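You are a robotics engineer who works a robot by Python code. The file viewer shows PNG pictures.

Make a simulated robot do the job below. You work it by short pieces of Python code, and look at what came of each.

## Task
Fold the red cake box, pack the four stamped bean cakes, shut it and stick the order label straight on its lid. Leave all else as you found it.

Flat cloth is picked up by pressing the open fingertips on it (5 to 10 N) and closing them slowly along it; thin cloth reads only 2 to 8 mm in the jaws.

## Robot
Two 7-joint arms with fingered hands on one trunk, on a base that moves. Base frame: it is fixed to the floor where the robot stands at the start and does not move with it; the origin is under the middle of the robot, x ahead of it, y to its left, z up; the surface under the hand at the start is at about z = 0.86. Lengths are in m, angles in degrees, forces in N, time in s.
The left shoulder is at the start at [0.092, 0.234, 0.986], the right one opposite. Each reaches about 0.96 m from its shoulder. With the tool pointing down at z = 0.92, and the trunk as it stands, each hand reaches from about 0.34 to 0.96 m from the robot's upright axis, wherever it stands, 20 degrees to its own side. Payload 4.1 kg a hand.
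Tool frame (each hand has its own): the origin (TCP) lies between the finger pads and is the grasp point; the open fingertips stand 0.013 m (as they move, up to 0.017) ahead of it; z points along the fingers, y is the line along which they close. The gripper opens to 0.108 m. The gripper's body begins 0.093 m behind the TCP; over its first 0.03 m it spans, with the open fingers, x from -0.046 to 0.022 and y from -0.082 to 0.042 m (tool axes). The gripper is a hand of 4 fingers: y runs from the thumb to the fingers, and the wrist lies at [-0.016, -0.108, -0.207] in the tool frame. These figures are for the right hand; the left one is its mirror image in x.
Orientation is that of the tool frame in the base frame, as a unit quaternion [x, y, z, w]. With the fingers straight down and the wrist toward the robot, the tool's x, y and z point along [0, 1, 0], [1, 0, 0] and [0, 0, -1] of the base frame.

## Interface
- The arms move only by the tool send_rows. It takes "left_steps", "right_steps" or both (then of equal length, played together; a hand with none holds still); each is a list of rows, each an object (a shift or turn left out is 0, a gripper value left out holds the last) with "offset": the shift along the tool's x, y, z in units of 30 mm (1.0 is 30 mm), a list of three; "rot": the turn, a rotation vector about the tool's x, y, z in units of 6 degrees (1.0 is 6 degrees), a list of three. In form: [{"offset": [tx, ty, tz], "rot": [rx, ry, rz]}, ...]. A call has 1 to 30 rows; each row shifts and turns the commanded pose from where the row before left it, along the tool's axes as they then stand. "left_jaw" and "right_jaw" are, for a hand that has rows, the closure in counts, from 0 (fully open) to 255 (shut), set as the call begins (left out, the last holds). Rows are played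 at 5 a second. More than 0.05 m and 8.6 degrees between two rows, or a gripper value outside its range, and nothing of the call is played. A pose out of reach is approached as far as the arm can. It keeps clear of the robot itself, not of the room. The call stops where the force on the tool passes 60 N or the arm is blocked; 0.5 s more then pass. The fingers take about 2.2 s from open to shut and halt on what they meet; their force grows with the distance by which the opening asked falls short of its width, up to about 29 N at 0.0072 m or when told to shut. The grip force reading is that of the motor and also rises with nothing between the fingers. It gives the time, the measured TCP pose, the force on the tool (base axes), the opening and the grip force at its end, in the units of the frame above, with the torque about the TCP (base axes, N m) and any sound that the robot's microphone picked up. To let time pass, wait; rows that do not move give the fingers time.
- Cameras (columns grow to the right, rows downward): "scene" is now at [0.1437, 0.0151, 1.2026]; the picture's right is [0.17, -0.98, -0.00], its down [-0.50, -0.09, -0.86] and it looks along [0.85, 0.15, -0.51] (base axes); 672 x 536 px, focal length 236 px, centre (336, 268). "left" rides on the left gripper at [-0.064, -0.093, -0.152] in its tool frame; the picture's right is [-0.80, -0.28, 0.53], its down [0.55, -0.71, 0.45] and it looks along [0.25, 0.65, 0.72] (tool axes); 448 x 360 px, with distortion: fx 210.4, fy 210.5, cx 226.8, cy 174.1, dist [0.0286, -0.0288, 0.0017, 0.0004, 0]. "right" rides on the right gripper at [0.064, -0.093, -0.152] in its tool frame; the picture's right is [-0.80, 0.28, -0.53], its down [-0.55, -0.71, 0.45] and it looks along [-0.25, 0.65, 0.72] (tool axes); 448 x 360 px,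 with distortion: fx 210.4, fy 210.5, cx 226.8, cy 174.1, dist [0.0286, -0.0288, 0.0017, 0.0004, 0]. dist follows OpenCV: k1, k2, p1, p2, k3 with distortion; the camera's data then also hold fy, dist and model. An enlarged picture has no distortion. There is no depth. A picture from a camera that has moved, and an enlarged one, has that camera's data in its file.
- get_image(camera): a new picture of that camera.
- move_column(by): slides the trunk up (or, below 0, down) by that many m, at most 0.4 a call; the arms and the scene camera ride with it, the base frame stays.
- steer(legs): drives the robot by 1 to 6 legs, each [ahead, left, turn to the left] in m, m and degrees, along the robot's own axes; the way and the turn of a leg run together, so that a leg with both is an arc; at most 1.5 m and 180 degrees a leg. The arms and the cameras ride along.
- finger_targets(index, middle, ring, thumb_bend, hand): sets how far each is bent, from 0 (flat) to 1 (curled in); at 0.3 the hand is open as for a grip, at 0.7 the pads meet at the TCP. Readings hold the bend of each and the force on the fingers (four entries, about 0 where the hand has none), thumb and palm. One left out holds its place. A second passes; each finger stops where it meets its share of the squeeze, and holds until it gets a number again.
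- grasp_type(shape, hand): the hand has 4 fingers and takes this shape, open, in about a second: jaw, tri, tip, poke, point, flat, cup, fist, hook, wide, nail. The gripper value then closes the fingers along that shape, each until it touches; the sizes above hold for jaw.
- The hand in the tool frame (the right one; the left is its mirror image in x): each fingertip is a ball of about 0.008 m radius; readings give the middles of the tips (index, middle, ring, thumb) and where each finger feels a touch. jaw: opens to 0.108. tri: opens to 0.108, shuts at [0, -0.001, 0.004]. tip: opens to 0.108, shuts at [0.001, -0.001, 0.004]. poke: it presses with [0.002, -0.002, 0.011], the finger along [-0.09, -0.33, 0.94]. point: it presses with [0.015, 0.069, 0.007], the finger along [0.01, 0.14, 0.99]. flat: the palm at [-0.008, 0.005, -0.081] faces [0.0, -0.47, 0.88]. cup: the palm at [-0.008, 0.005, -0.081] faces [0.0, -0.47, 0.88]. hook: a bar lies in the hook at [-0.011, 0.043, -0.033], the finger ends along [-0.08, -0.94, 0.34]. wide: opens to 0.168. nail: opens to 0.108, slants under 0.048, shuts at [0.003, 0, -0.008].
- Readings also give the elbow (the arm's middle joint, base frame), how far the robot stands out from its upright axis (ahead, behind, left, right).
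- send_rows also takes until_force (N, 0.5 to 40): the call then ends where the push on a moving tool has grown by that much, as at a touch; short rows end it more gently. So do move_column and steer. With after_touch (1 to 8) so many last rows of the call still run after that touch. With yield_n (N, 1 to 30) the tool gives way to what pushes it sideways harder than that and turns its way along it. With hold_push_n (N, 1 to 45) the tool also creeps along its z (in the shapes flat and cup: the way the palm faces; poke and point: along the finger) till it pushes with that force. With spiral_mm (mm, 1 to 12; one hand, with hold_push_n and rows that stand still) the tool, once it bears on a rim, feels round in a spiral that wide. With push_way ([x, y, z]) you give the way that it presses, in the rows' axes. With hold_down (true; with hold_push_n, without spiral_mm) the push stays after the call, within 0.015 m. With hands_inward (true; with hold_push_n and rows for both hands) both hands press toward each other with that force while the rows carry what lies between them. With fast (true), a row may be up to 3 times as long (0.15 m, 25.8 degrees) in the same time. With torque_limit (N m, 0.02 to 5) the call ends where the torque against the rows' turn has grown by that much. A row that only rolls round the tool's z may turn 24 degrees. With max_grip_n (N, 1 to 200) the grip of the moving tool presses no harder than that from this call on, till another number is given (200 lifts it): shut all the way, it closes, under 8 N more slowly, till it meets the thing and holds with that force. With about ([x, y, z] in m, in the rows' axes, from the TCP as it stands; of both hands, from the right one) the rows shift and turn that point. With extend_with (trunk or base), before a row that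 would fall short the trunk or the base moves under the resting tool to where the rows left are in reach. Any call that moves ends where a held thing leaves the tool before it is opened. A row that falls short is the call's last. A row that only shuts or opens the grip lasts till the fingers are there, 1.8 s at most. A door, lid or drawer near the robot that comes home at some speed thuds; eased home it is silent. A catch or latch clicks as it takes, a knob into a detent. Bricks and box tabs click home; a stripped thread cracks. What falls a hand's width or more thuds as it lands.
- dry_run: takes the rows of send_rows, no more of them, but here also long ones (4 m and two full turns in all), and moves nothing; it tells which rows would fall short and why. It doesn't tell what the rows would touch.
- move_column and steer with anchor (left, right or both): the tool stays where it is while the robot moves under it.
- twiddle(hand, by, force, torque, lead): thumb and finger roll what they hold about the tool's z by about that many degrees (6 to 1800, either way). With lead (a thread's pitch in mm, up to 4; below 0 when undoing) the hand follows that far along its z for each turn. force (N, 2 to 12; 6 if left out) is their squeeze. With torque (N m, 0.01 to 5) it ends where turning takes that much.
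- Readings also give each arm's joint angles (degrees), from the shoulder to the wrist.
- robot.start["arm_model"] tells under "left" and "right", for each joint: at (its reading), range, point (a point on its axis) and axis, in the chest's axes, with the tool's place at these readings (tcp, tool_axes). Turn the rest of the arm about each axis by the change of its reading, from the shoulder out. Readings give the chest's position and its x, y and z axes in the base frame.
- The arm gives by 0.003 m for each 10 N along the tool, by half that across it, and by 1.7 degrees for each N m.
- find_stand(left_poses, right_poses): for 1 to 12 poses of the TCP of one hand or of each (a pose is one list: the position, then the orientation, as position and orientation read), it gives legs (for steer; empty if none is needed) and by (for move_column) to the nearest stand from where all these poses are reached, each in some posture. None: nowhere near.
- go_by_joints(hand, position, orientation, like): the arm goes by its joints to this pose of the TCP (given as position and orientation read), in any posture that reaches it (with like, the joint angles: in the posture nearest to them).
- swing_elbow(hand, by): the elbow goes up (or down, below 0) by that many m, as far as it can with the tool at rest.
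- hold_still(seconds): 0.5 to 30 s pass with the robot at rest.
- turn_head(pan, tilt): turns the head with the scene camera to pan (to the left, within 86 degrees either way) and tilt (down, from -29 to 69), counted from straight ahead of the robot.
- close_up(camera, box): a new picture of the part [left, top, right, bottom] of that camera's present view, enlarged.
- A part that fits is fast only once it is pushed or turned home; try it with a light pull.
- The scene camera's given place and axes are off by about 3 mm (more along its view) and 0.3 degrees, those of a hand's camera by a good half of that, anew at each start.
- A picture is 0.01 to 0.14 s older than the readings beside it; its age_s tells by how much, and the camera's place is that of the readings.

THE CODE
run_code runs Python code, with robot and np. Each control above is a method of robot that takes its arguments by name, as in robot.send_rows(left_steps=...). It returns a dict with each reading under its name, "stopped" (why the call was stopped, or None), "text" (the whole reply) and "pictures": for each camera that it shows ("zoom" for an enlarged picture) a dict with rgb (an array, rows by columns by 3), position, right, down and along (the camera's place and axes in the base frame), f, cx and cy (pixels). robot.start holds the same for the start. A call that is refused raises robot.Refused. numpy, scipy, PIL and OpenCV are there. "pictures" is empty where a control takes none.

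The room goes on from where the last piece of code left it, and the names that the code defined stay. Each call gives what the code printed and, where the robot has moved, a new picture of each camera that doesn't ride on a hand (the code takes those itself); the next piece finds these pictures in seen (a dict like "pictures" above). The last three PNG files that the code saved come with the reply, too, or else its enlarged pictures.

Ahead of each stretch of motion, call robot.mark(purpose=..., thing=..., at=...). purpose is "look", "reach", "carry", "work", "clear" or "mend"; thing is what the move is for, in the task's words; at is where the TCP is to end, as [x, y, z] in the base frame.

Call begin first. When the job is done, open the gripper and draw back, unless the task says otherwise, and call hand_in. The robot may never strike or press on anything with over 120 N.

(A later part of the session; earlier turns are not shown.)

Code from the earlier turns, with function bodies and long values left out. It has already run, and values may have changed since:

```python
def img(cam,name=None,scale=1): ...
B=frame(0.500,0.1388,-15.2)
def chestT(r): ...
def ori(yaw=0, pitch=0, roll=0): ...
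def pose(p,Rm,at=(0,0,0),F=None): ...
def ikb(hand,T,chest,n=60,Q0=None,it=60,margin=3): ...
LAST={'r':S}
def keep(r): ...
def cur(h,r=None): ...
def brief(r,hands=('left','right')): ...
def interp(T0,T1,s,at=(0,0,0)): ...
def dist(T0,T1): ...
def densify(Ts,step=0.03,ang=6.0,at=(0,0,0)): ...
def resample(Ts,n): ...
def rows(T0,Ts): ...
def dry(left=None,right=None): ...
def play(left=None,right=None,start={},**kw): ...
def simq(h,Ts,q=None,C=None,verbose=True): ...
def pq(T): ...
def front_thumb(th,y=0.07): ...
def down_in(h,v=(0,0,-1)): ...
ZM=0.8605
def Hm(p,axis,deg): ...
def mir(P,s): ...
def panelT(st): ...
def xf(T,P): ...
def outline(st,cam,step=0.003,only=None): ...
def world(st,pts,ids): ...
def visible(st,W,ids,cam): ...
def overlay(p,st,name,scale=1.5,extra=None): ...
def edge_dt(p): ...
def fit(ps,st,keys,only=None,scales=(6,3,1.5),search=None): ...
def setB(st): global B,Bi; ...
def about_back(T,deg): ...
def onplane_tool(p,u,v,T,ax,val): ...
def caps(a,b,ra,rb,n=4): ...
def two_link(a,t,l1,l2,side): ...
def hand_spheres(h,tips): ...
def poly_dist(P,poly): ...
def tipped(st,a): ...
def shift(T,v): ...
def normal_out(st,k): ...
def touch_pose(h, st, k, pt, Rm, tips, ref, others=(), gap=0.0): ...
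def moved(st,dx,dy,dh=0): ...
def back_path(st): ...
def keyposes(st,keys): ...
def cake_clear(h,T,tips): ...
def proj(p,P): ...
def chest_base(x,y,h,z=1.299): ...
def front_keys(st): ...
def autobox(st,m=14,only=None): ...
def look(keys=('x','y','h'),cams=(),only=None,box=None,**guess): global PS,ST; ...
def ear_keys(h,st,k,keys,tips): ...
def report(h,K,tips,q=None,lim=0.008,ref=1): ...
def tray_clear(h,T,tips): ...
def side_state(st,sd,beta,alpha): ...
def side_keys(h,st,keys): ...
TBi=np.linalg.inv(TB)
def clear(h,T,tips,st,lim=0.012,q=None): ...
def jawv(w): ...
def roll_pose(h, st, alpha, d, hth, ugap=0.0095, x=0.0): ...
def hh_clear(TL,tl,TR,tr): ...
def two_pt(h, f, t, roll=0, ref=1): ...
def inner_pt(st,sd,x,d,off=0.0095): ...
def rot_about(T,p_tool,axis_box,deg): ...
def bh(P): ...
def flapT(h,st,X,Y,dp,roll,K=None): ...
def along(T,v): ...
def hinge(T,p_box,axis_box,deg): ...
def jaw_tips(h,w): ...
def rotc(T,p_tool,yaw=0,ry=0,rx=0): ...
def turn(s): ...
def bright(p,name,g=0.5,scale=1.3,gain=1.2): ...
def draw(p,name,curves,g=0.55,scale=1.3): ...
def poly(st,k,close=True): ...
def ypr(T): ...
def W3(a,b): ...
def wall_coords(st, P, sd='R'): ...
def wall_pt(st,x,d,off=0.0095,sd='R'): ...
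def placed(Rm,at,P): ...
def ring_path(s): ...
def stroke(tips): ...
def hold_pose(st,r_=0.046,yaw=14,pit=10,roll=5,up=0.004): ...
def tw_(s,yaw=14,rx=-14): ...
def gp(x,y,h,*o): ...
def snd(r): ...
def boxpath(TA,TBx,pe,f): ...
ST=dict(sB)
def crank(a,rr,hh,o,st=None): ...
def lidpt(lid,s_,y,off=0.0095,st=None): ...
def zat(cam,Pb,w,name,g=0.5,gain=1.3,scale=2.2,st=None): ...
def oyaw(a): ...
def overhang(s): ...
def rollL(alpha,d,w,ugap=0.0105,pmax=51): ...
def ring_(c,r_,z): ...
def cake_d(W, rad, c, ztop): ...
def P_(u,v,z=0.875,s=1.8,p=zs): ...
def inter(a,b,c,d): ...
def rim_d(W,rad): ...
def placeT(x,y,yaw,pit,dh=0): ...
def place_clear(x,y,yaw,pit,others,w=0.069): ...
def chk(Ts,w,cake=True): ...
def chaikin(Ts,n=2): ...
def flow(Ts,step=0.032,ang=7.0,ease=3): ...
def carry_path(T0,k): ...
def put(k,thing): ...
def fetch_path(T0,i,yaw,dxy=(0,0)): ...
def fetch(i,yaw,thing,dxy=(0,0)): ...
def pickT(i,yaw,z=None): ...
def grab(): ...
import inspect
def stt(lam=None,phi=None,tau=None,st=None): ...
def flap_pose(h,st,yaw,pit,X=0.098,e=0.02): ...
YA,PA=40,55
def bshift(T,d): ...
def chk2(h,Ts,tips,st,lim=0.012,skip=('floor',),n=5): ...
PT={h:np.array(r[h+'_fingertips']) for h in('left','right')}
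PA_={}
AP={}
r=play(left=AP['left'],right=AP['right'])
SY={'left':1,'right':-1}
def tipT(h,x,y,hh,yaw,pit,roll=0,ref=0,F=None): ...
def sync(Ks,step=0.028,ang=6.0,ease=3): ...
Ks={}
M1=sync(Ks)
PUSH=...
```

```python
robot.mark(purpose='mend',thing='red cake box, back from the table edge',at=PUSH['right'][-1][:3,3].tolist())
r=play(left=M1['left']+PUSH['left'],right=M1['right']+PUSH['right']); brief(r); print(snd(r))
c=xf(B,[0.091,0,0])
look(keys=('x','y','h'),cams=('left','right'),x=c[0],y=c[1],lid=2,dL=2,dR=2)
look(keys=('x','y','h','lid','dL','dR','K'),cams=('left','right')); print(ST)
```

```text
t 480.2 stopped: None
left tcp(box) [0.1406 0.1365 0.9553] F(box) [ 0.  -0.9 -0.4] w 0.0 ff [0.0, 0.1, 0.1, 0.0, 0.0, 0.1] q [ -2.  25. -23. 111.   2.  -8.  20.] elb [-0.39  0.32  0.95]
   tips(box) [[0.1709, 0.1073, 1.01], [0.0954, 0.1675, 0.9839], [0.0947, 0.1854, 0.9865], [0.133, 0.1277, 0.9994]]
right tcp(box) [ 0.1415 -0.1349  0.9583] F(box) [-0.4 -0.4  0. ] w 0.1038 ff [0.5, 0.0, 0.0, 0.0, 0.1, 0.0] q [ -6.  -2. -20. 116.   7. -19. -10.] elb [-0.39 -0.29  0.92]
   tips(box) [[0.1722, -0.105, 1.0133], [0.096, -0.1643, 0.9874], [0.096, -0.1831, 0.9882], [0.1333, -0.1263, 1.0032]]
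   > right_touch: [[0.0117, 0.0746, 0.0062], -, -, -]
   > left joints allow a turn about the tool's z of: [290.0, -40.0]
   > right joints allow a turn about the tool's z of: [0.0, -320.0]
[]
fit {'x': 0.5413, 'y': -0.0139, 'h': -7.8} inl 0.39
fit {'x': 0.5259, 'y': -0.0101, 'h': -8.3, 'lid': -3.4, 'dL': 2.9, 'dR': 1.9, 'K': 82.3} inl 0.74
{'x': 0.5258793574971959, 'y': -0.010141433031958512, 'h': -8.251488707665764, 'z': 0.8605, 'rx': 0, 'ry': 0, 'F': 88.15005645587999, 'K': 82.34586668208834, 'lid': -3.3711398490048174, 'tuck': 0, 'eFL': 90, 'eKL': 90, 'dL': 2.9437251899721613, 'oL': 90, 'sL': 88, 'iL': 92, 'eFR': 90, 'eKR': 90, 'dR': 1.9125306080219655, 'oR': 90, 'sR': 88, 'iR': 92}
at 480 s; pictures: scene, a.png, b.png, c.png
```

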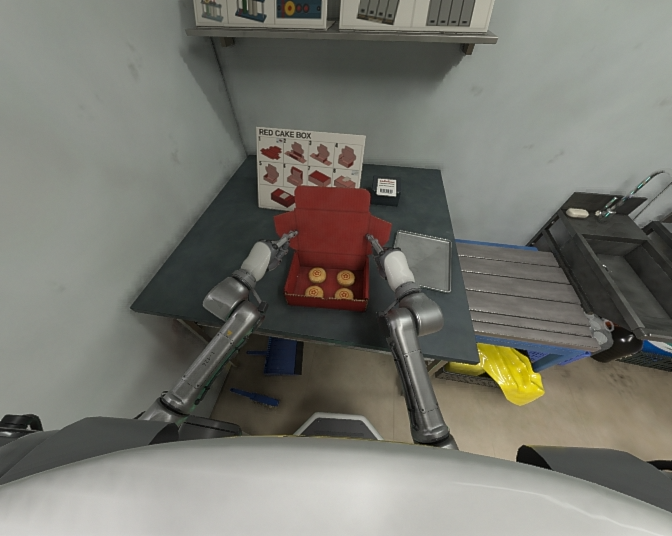

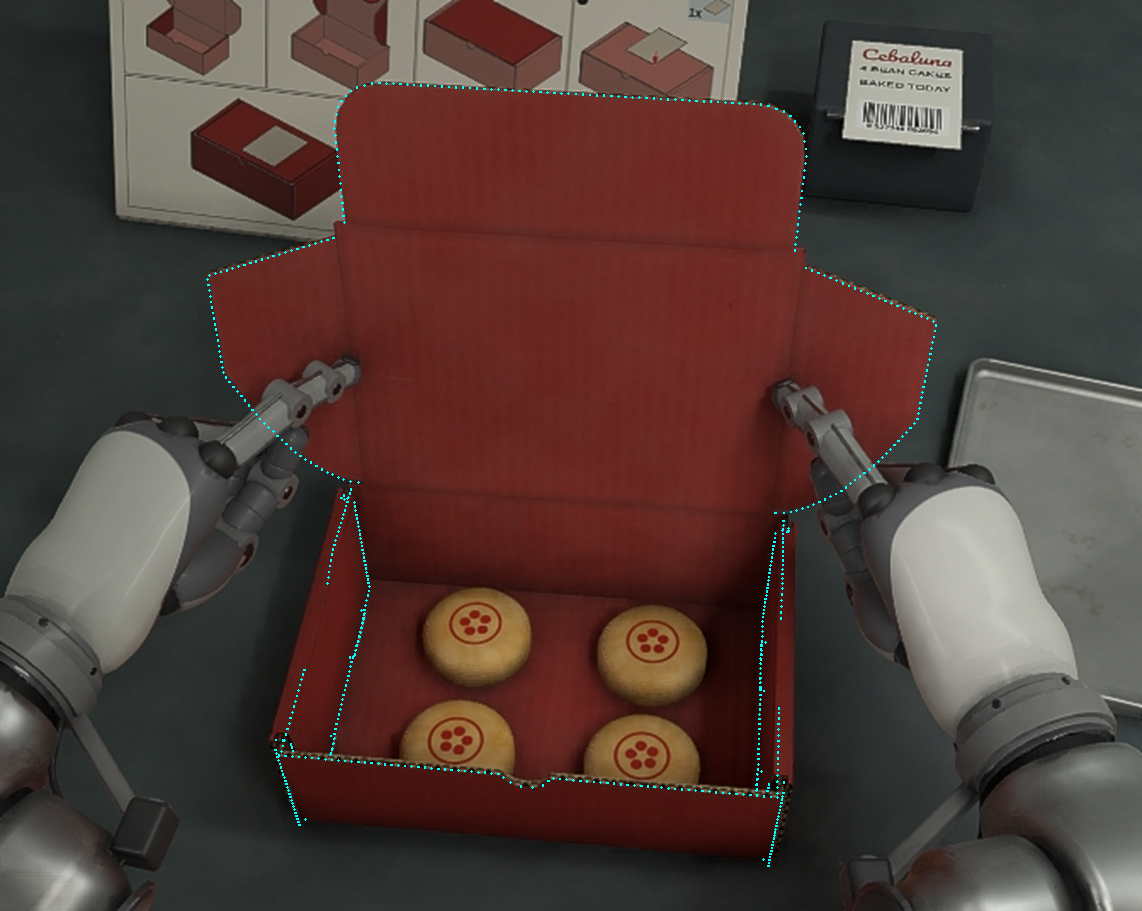

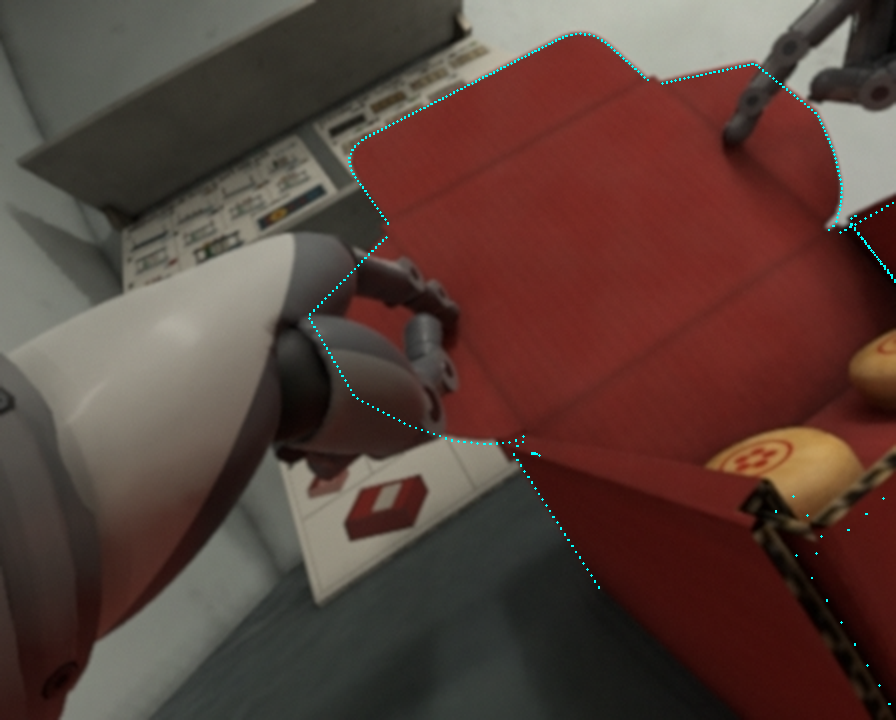

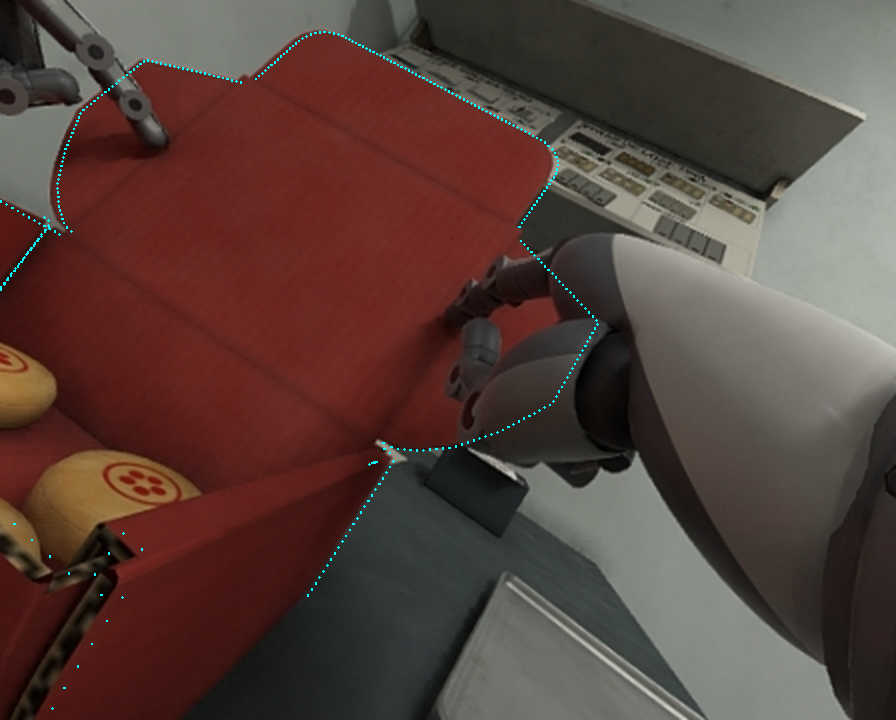

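```python
def edge_pose(h,st,yaw,pit,X=0.10,e=0.028,rho=0.0103,extra=0.0):
    sy=SY[h]; k='dL' if sy>0 else 'dR'; phi=st[k]; Tp=panelT(st)[k]
    if phi<=90-yaw:
        E=bh(xf(Tp,[0.15+X,sy*0.1715,0])); a=np.radians(yaw)
        u=np.array([np.cos(a),-sy*np.sin(a),-np.tan(np.radians(90-pit-8))]); n=np.array([np.sin(a),sy*np.cos(a),0])
        t=E+e*u+(rho-extra)*n
    else:
        s_=0.064-e-0.008*np.radians(phi-(90-yaw))*0.5
        t=bh(xf(Tp,[0.15+X-e*np.tan(np.radians(90-pit-8)),sy*(0.1075+s_),-(0.0095-extra)]))
    return tipT(h,*t,-sy*yaw,pit)
SB=[(-8,2,10),(-7.7,12,10),(-7.5,22,10),(-7,33,11),(-6.5,45,13),(-6,57,16),(-5,69,20),(-4,81,25),(-3,95,30)]
PB={h:[edge_pose(h,stt(l,f),y,PA) for l,f,y in SB] for h in PT}
for (l,f,y),T in zip(SB,PB['right']): print(l,f,bh(xf(T,PT['right'][0])),clear('right',T,PT['right'],stt(l,f),0.008))
Ks={}
for h in PT:
    sy=SY[h]; T0=cur(h); t0=bh(xf(T0,PT[h][0])); t1=bh(xf(PB[h][0],PT[h][0]))
    Ks[h]=[T0,tipT(h,t0[0]-0.026,t0[1]+sy*0.006,t0[2]+0.003,-sy*22,PA),tipT(h,t0[0]-0.024,sy*0.2,0.16,-sy*14,PA),tipT(h,t1[0]+0.002,sy*0.2,t1[2],-sy*10,PA),bshift(PB[h][0],(0.002,sy*0.007,0))]
M2=sync(Ks,step=0.022)
for h in PT: chk2(h,M2[h][1:],PT[h],stt(-8,2),0.015); print(len(M2[h]))
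dry(left=M2['left']+PB['left'],right=M2['right']+PB['right'])
for h in PT: simq(h,M2[h]+PB[h])
```

```text
-8 2 [ 0.1278 -0.1768  0.1574] [(1, 'dR', 'index')]
-7.7 12 [ 0.1163 -0.1754  0.1589] [(1, 'dR', 'index')]
-7.5 22 [ 0.1054 -0.1721  0.1603] [(1, 'dR', 'index')]
-7 33 [ 0.0938 -0.166   0.1616] [(1, 'dR', 'index')]
-6.5 45 [ 0.0827 -0.1565  0.1625] [(1, 'dR', 'index')]
-6 57 [ 0.0736 -0.1446  0.1631] [(1, 'dR', 'index')]
-5 69 [ 0.0657 -0.1305  0.1629] [(0, 'dR', 'index'), (2, 'dR', 'index tip')]
-4 81 [ 0.0598 -0.1223  0.1602] [(0, 'dR', 'index tip'), (2, 'dR', 'index')]
-3 95 [ 0.057  -0.114   0.1598] [(0, 'dR', 'index tip'), (5, 'dR', 'index')]
left [((8, 'dL', 'index'), [0.094, 0.206, 0.101]), ((15, 'dL', 'index'), [0.094, 0.212, 0.101])] [ -1.  16. -12. 107.  -3. -11.  18.]
10
right [((8, 'dR', 'index'), [0.095, -0.205, 0.103]), ((14, 'dR', 'index'), [0.095, -0.212, 0.103])] [ -4. -10.  -9. 113.   1. -18. -11.]
10
every row is in reach
left fingertips at the last pose, as now bent (base frame): [[0.599, 0.096, 1.019], [0.543, 0.174, 0.992], [0.547, 0.191, 0.995], [0.568, 0.126, 1.009]]
right fingertips at the last pose, as now bent (base frame): [[0.566, -0.131, 1.021], [0.49, -0.189, 0.994], [0.489, -0.208, 0.994], [0.528, -0.151, 1.01]]
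    [ -3.  24. -22. 112.   2.  -8.  20.] [-0.48  0.32  0.95]
    [ -8.  24. -18. 115.   1.  -7.  20.] [-0.51  0.32  0.95]
    [ -5.  21. -13. 111.   0.  -9.  19.] [-0.49  0.3   0.94]
    [ -1.  16. -12. 107.  -3. -11.  18.] [-0.46  0.27  0.93]
    [ -5.  14. -13. 112.  -4. -12.  17.] [-0.49  0.26  0.93]
    [ -7.  20. -17. 116.  -2. -11.  18.] [-0.51  0.29  0.94]
    [ -3.  35. -26. 114.   8.  -1.  22.] [-0.48  0.38  0.98]
    [ -3.  35. -26. 114.   8.  -1.  22.] [-0.48  0.38  0.98]
    [ -7.  -2. -20. 116.   7. -19. -10.] [-0.48 -0.29  0.92]
    [-12.  -1. -18. 120.   6. -18. -10.] [-0.51 -0.29  0.92]
    [ -8.  -4. -11. 118.   4. -19. -10.] [-0.49 -0.27  0.92]
    [ -4. -10.  -9. 113.   1. -18. -11.] [-0.46 -0.24  0.92]
    [ -8. -11. -12. 116.  -0. -18. -12.] [-0.48 -0.23  0.93]
    [-11.  -6. -18. 120.   3. -19. -11.] [-0.51 -0.26  0.92]
    [ -7.  10. -24. 120.  15. -18.  -8.] [-0.48 -0.36  0.92]
    [ -7.  10. -24. 120.  15. -18.  -8.] [-0.48 -0.36  0.92]
at 480 s; pictures: scene
```

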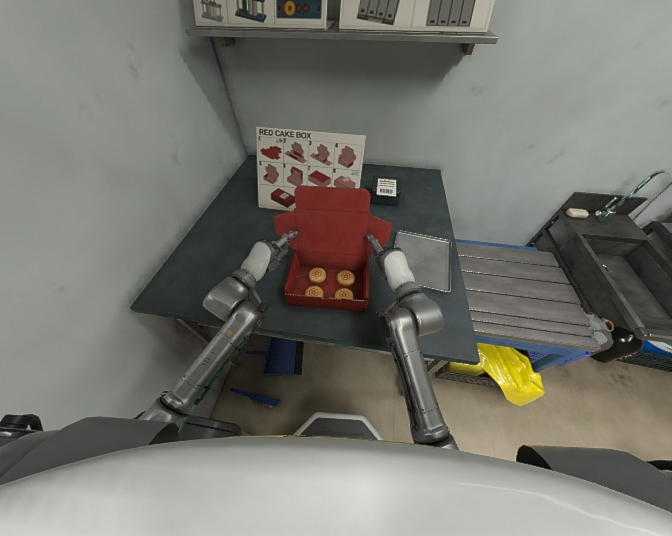

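```python
PB={h:[edge_pose(h,stt(l,f),y,PA,X=0.104) for l,f,y in SB] for h in PT}
for h in PT:
    sy=SY[h]; Ks[h][-1]=bshift(PB[h][0],(0.002,sy*0.007,0))
M2=sync(Ks,step=0.022)
robot.mark(purpose='reach',thing='dust flaps of the red cake box',at=PB['right'][0][:3,3].tolist())
r=play(left=M2['left'],right=M2['right'])
if not r['stopped']:
    IN={h:densify([M2[h][-1],bshift(PB[h][0],(-0.002,-SY[h]*0.004,0))],step=0.003) for h in PT}
    r=play(left=IN['left'],right=IN['right'],start={h:M2[h][-1] for h in PT},until_force=3)
brief(r)
look(keys=('x','y','h','lid','dL','dR'),cams=('left','right'),lid=-1); print(ST)
```

```text
t 484.6 stopped: None
left tcp(box) [0.0914 0.1955 0.9667] F(box) [-0.2  1.3  0.4] w 0.1037 ff [1.0, 0.0, 0.0, 0.0, 0.0, 0.1] q [ -2.  15. -12. 109.  -4. -12.  17.] elb [-0.47  0.26  0.93]
   tips(box) [[0.1274, 0.175, 1.0224], [0.0401, 0.2157, 0.9946], [0.0355, 0.233, 0.9972], [0.0853, 0.1851, 1.0107]]
right tcp(box) [ 0.0917 -0.1936  0.9671] F(box) [ 0.1 -0.3 -0.4] w 0.1035 ff [0.8, 0.1, 0.0, 0.0, 0.0, 0.0] q [ -4.  -5. -14. 110. -19. -14.  12.] elb [-0.46 -0.27  0.92]
   tips(box) [[0.1276, -0.1727, 1.0225], [0.0404, -0.2124, 0.9955], [0.0363, -0.2307, 0.9962], [0.0849, -0.1834, 1.0118]]
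   > left_touch: [[-0.0219, 0.0629, -0.0262], -, -, -]
   > right_touch: [[0.0218, 0.0623, -0.0284], -, -, -]
   > left joints allow a turn about the tool's z of: [310.0, -20.0]
   > right joints allow a turn about the tool's z of: [0.0, -330.0]
fit {'x': 0.5268, 'y': -0.0106, 'h': -8.3, 'lid': -0.2, 'dL': 1.9, 'dR': 1.6} inl 0.78
{'x': 0.5267770972567634, 'y': -0.010617778695853966, 'h': -8.308343896564486, 'z': 0.8605, 'rx': 0, 'ry': 0, 'F': 88.15005645587999, 'K': 82.34586668208834, 'lid': -0.1516520143610937, 'tuck': 0, 'eFL': 90, 'eKL': 90, 'dL': 1.9346983910525206, 'oL': 90, 'sL': 88, 'iL': 92, 'eFR': 90, 'eKR': 90, 'dR': 1.6394332618653817, 'oR': 90, 'sR': 88, 'iR': 92}
at 485 s; pictures: scene, a.png, b.png, c.png
```

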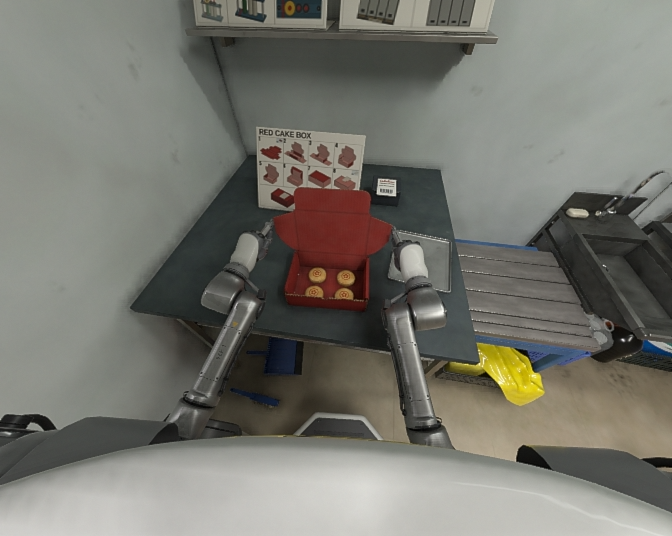

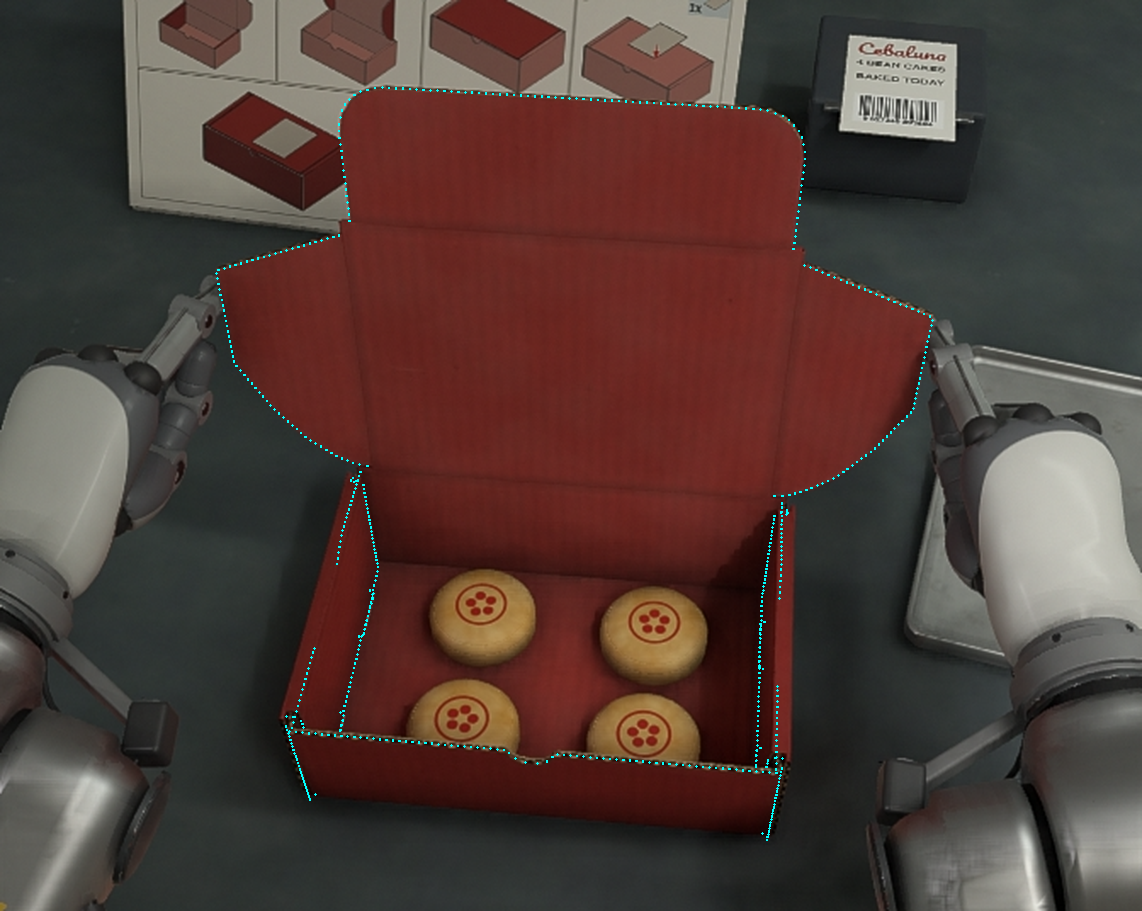

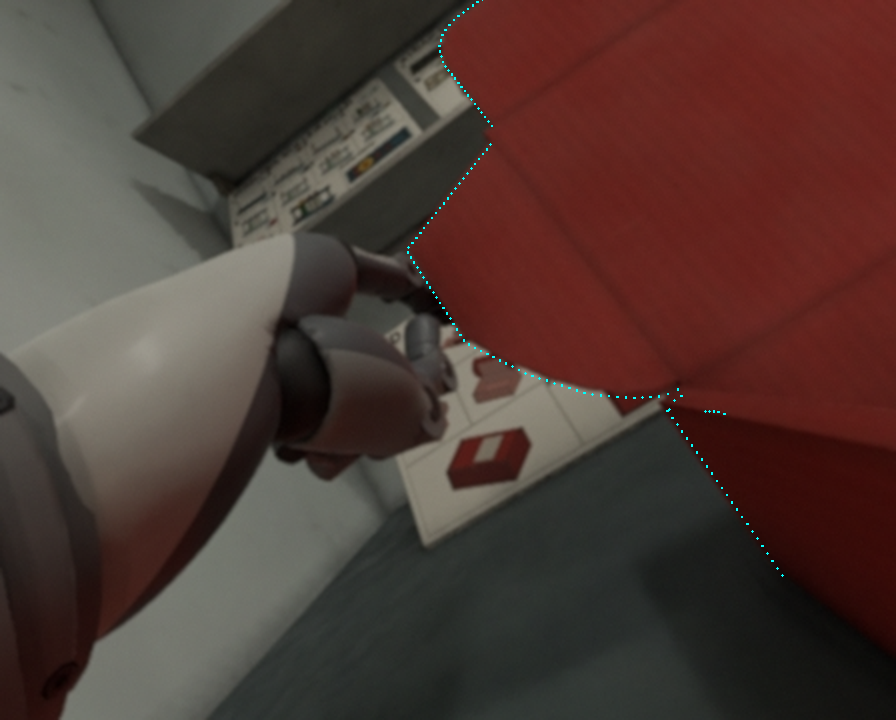

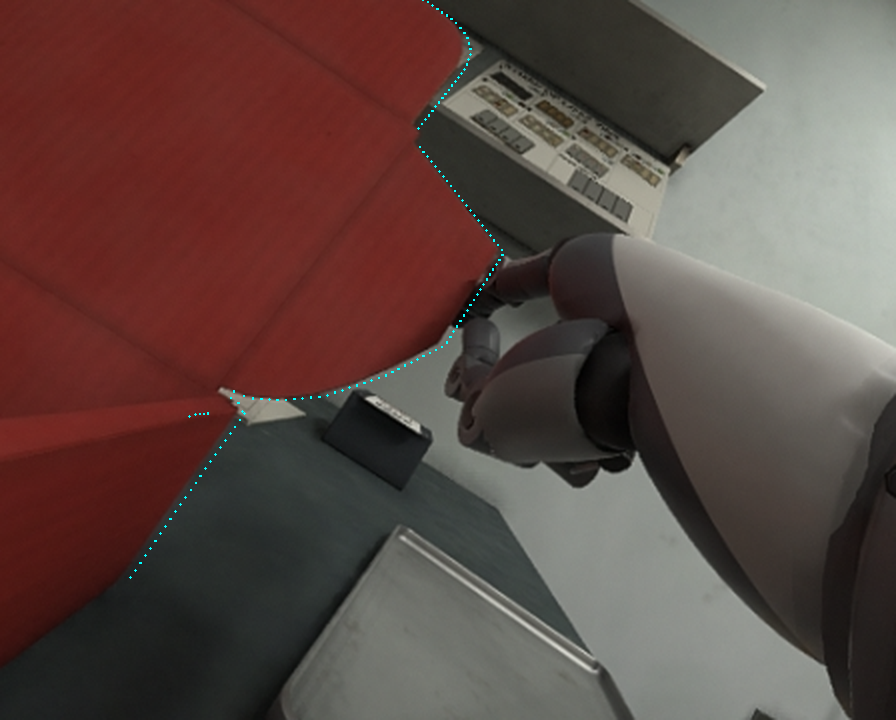

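```python
ST.update(lid=-0.2,dL=2,dR=2)
SB=[(-7.8,6,10),(-7.7,12,10),(-7.5,22,10),(-7,33,11)]
PB={h:[edge_pose(h,stt(l,f),y,PA,X=0.104,extra=0.0052,e=0.03) for l,f,y in SB] for h in PT}
for h in PT: print([bh(xf(T,PT[h][0])).tolist() for T in PB[h]])
robot.mark(purpose='work',thing='dust flaps of the red cake box',at=PB['right'][-1][:3,3].tolist())
Q_={h:densify([cur(h)]+PB[h],step=0.005) for h in PT}
r=play(left=Q_['left'],right=Q_['right'],start={h:IN[h][-1] for h in PT},until_force=15); brief(r)
look(keys=('x','y','h','lid','dL','dR'),cams=('left','right'),dL=33,dR=33); print(ST)
```

```text
[[0.1246, 0.1709, 0.161], [0.1179, 0.1699, 0.1619], [0.1069, 0.1666, 0.1633], [0.0952, 0.1605, 0.1645]]
[[0.1246, -0.1709, 0.161], [0.1179, -0.1699, 0.1619], [0.1069, -0.1666, 0.1633], [0.0952, -0.1605, 0.1645]]
t 486.9 stopped: None
left tcp(box) [0.0602 0.1843 0.9699] F(box) [0.1 5.  0.5] w 0.0002 ff [4.1, 0.0, 0.0, 0.1, 0.0, 0.1] q [ -6.  15. -14. 114.  -4. -13.  18.] elb [-0.5   0.26  0.93]
   tips(box) [[0.0947, 0.1612, 1.0267], [0.0091, 0.2053, 0.9976], [0.0047, 0.2227, 1.0], [0.054, 0.1743, 1.014]]
right tcp(box) [ 0.0596 -0.1838  0.9707] F(box) [-1.1 -5.3  1. ] w 0.0 ff [4.9, 0.1, 0.0, 0.1, 0.0, 0.1] q [ -8.  -2. -19. 111. -34. -13.  30.] elb [-0.49 -0.29  0.92]
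   tips(box) [[0.0947, -0.1613, 1.0286], [0.0085, -0.2031, 0.9989], [0.0045, -0.2214, 0.9996], [0.0528, -0.1739, 1.0155]]
   > left_touch: [[-0.0231, 0.0625, -0.028], -, -, -]
   > right_touch: [[0.0223, 0.0631, -0.0299], -, -, -]
   > left joints allow a turn about the tool's z of: [160.0, -20.0]
   > right joints allow a turn about the tool's z of: [0.0, -310.0]
fit {'x': 0.5255, 'y': -0.0111, 'h': -8.6, 'lid': -1.8, 'dL': 35.7, 'dR': 35.1} inl 0.84
{'x': 0.5254704782613716, 'y': -0.011086124370365507, 'h': -8.645070043401144, 'z': 0.8605, 'rx': 0, 'ry': 0, 'F': 88.15005645587999, 'K': 82.34586668208834, 'lid': -1.8206256362244193, 'tuck': 0, 'eFL': 90, 'eKL': 90, 'dL': 35.654615453696856, 'oL': 90, 'sL': 88, 'iL': 92, 'eFR': 90, 'eKR': 90, 'dR': 35.105121255008065, 'oR': 90, 'sR': 88, 'iR': 92}
at 487 s; pictures: scene, a.png, b.png, c.png
```

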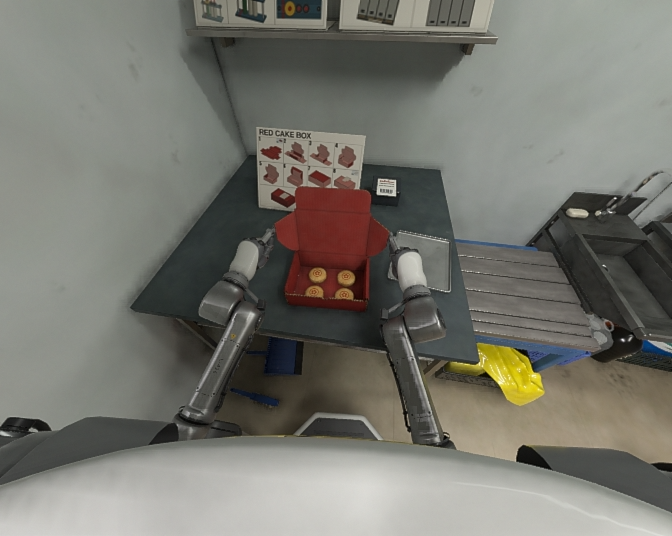

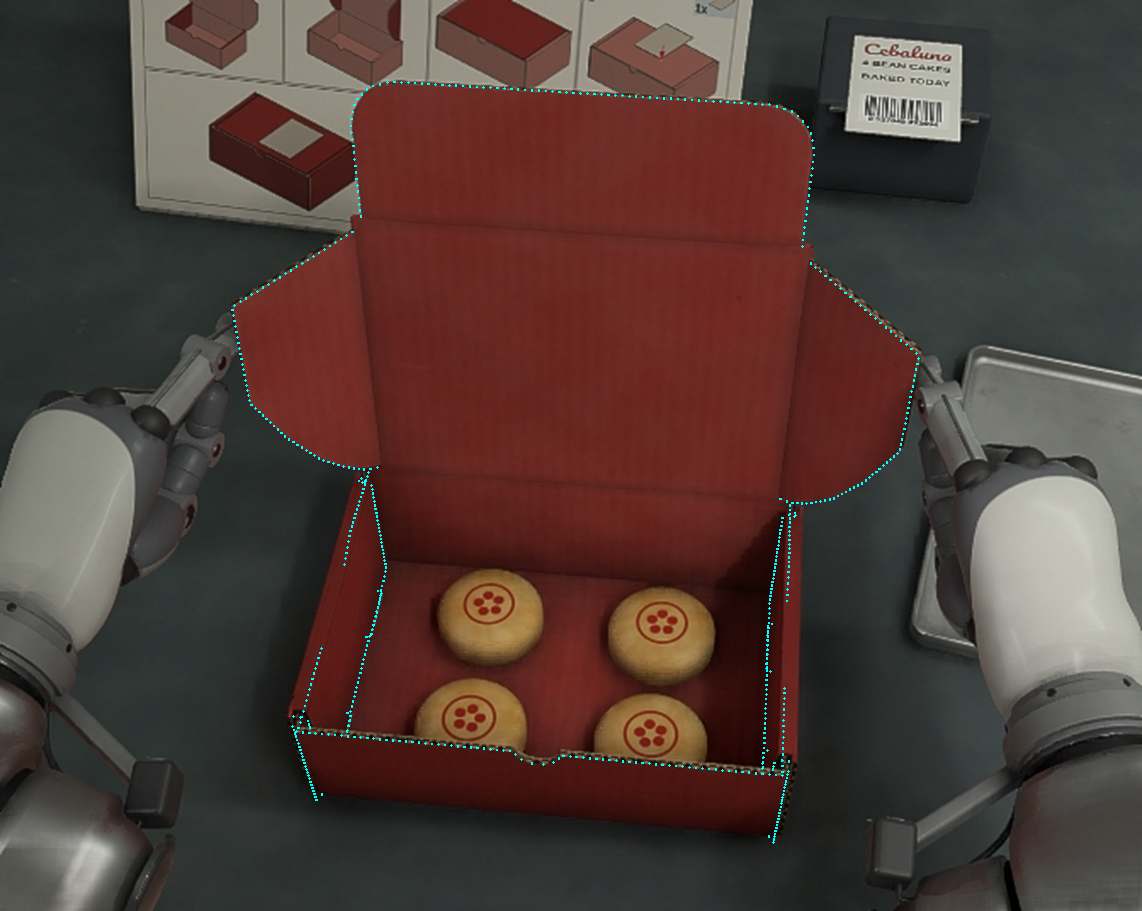

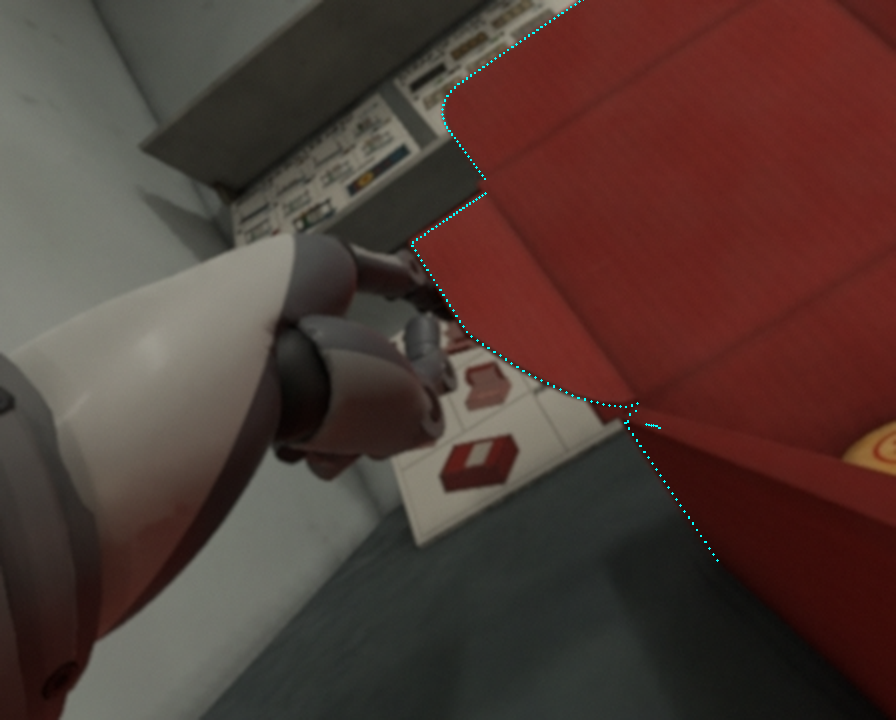

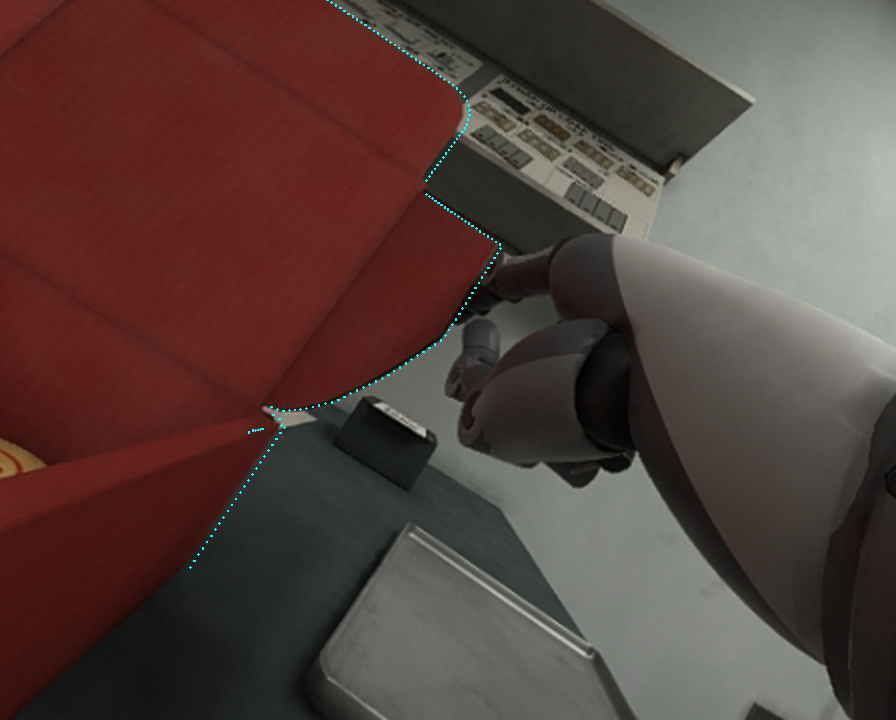

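```python
Sprev={h:Q_[h][-1] for h in PT}
SB=[(-8,46,13,0.005),(-7,57,16,0.0045),(-6,69,20,0.0035),(-5,81,25,0.0027),(-4,95,30,0.0025)]
PB={h:[edge_pose(h,stt(l,f),y,PA,X=0.104,extra=ex,e=0.031) for l,f,y,ex in SB] for h in PT}
for h in PT: print([bh(xf(T,PT[h][0])).tolist() for T in PB[h]])
robot.mark(purpose='work',thing='dust flaps of the red cake box',at=PB['right'][-1][:3,3].tolist())
Q_={h:densify([Sprev[h]]+PB[h],step=0.008) for h in PT}
print(len(Q_['left']),len(Q_['right']))
r=play(left=Q_['left'],right=Q_['right'],start=Sprev); brief(r)
look(keys=('x','y','h','lid','dL','dR'),cams=('left','right'),dL=94,dR=94,lid=3.5); print(ST)
```

```text
[[0.087, 0.1502, 0.1659], [0.0775, 0.1394, 0.1663], [0.0697, 0.1262, 0.1662], [0.0641, 0.1192, 0.1629], [0.0619, 0.1118, 0.1625]]
[[0.087, -0.1502, 0.1659], [0.0775, -0.1394, 0.1663], [0.0697, -0.1262, 0.1662], [0.0641, -0.1192, 0.1629], [0.0619, -0.1118, 0.1625]]
8 8
t 489.1 stopped: None
left tcp(box) [0.0342 0.1458 0.967 ] F(box) [0.6 3.3 0.8] w 0.1039 ff [3.8, 0.0, 0.1, 0.1, 0.0, 0.0] q [ -3.  35. -26. 114.   8.  -1.  22.] elb [-0.48  0.37  0.98]
   tips(box) [[0.0607, 0.1155, 1.023], [-0.0075, 0.1823, 0.9943], [-0.0061, 0.2002, 0.9967], [0.0247, 0.1384, 1.011]]
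right tcp(box) [ 0.0355 -0.1446  0.9676] F(box) [ 0.  -4.1  0.3] w 0.1035 ff [4.1, 0.0, 0.0, 0.0, 0.0, 0.0] q [ -4.  18. -29. 113. -21.  -9.  34.] elb [-0.46 -0.41  0.93]
   tips(box) [[0.0624, -0.1148, 1.0242], [-0.0066, -0.1797, 0.9956], [-0.0043, -0.1983, 0.9963], [0.0254, -0.1375, 1.0123]]
   > left_touch: [[-0.0183, 0.0744, 0.0057], -, -, -]
   > right_touch: [[0.018, 0.0743, 0.0051], -, -, -]
   > left joints allow a turn about the tool's z of: [270.0, -50.0]
   > right joints allow a turn about the tool's z of: [30.0, -160.0]
fit {'x': 0.5246, 'y': -0.0106, 'h': -8.6, 'lid': 4.6, 'dL': 99.5, 'dR': 97.8} inl 0.81
{'x': 0.5246106647426525, 'y': -0.01064726805880005, 'h': -8.601198445714424, 'z': 0.8605, 'rx': 0, 'ry': 0, 'F': 88.15005645587999, 'K': 82.34586668208834, 'lid': 4.60895026184312, 'tuck': 0, 'eFL': 90, 'eKL': 90, 'dL': 99.54992892505567, 'oL': 90, 'sL': 88, 'iL': 92, 'eFR': 90, 'eKR': 90, 'dR': 97.79649046325548, 'oR': 90, 'sR': 88, 'iR': 92}
at 489 s; pictures: scene, a.png, b.png, c.png
```

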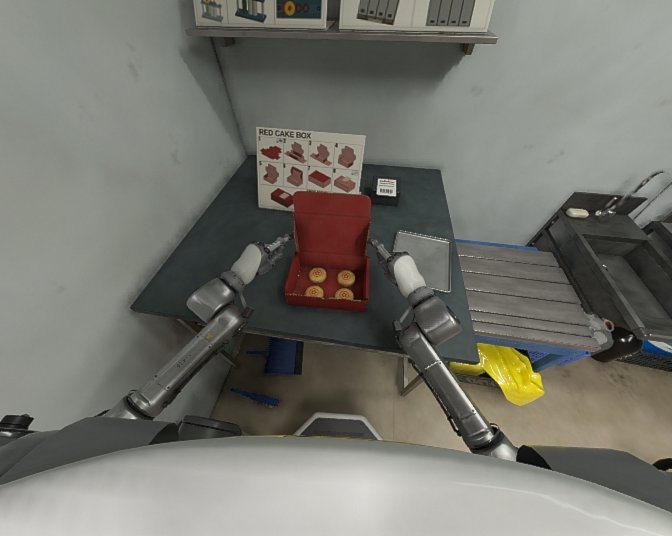

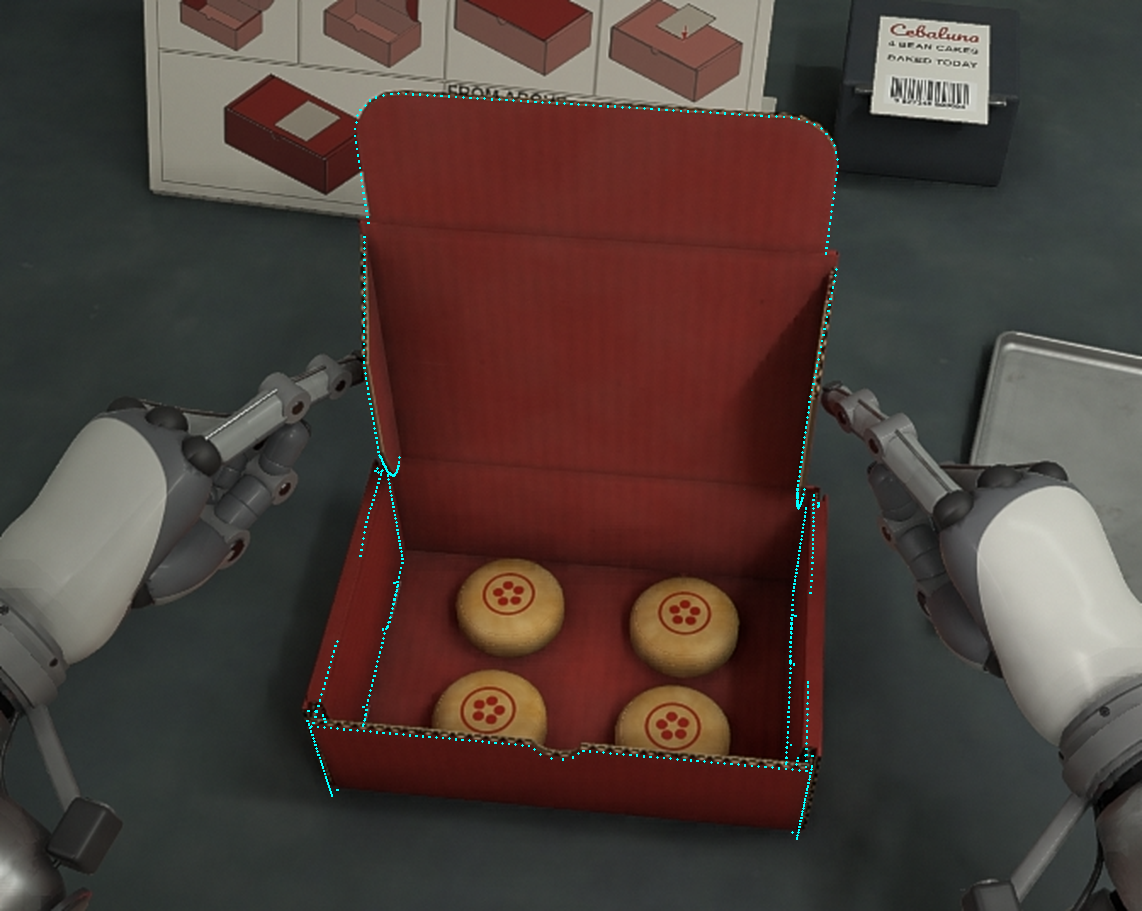

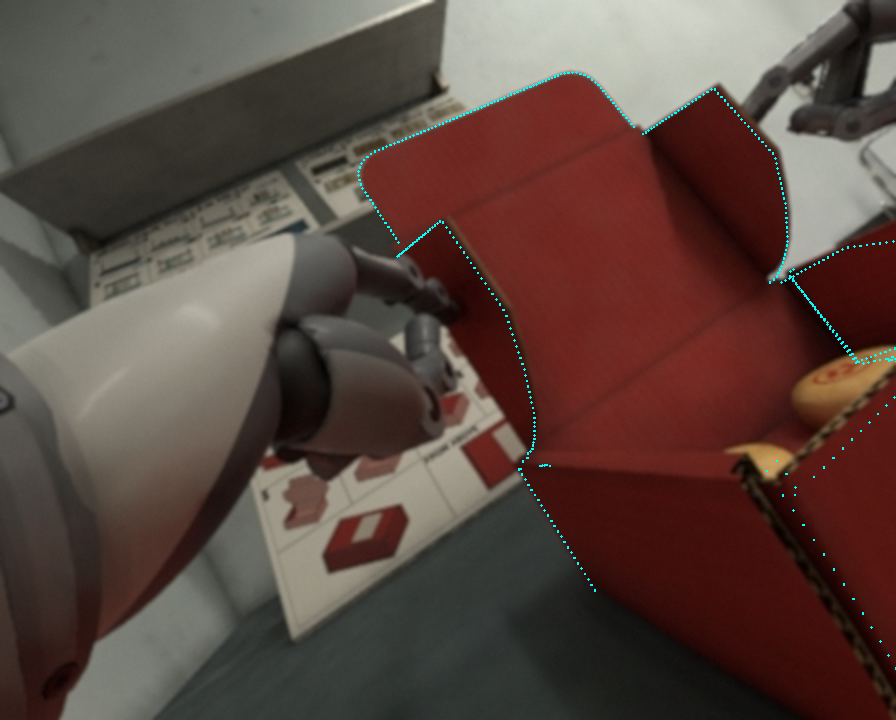

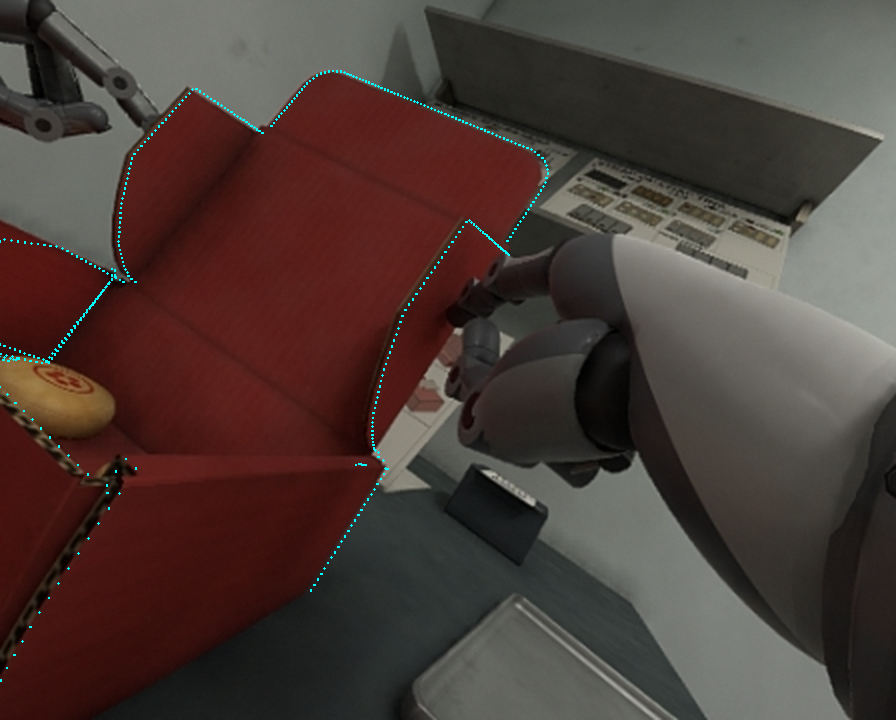

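```python
Sprev={h:Q_[h][-1] for h in PT}
HG=np.array([0.087,0.072])
DR={}
for h in PT:
    t0=bh(xf(Sprev[h],PT[h][0])); v=t0[[0,2]]-HG; r0=np.hypot(*v); a0=np.degrees(np.arctan2(-v[0],v[1])); L=[]
    for da,dr,yw in[(1,0.002,30),(5,0.004,30.5),(11,0.0055,31.5),(18,0.007,33),(25,0.008,34),(32,0.009,35.5),(39,0.0095,37),(46,0.01,38.5),(52,0.01,39.5),(55,0.01,40)]:
        a=np.radians(a0+da); rr=r0-dr
        L.append(tipT(h,HG[0]-rr*np.sin(a),t0[1],HG[1]+rr*np.cos(a),-SY[h]*yw,PA))
    DR[h]=L; print(h,r0,a0,bh(xf(L[-1],PT[h][0])))
    for T,da in zip(L[3::2],(18,32,46,55)): print('  ',clear(h,T,PT[h],stt(-3+da,97),0.012,q=ikb(h,T,chestT(LAST['r']),Q0=[LAST['r'][h+'_joint angles']])[0][0]))
dry(left=DR['left'],right=DR['right'])
```

```text
left 0.09365393745059522 14.911713010982204 [0.0084 0.1114 0.1007]
   [(-2, 'dL', 'index tip'), (3, 'dL', 'index')]
   [(-2, 'dL', 'index tip'), (3, 'dL', 'index')]
   [(-2, 'dL', 'index tip'), (3, 'dL', 'index')]
   [(-2, 'dL', 'index tip'), (3, 'dL', 'index')]
right 0.0937056028207492 15.029883740153743 [ 0.0083 -0.1122  0.1006]
   [(-2, 'dR', 'index tip'), (3, 'dR', 'index')]
   [(-2, 'dR', 'index tip'), (3, 'dR', 'index')]
   [(-2, 'dR', 'index tip'), (3, 'dR', 'index')]
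   [(-2, 'dR', 'index tip'), (4, 'dR', 'index'), (8, 'table', 'arm')]
every row is in reach
left fingertips at the last pose, as now bent (base frame): [[0.551, 0.098, 0.959], [0.51, 0.185, 0.933], [0.517, 0.202, 0.936], [0.526, 0.133, 0.949]]
right fingertips at the last pose, as now bent (base frame): [[0.517, -0.123, 0.963], [0.451, -0.191, 0.936], [0.453, -0.21, 0.937], [0.482, -0.148, 0.951]]
at 489 s; pictures: scene
```

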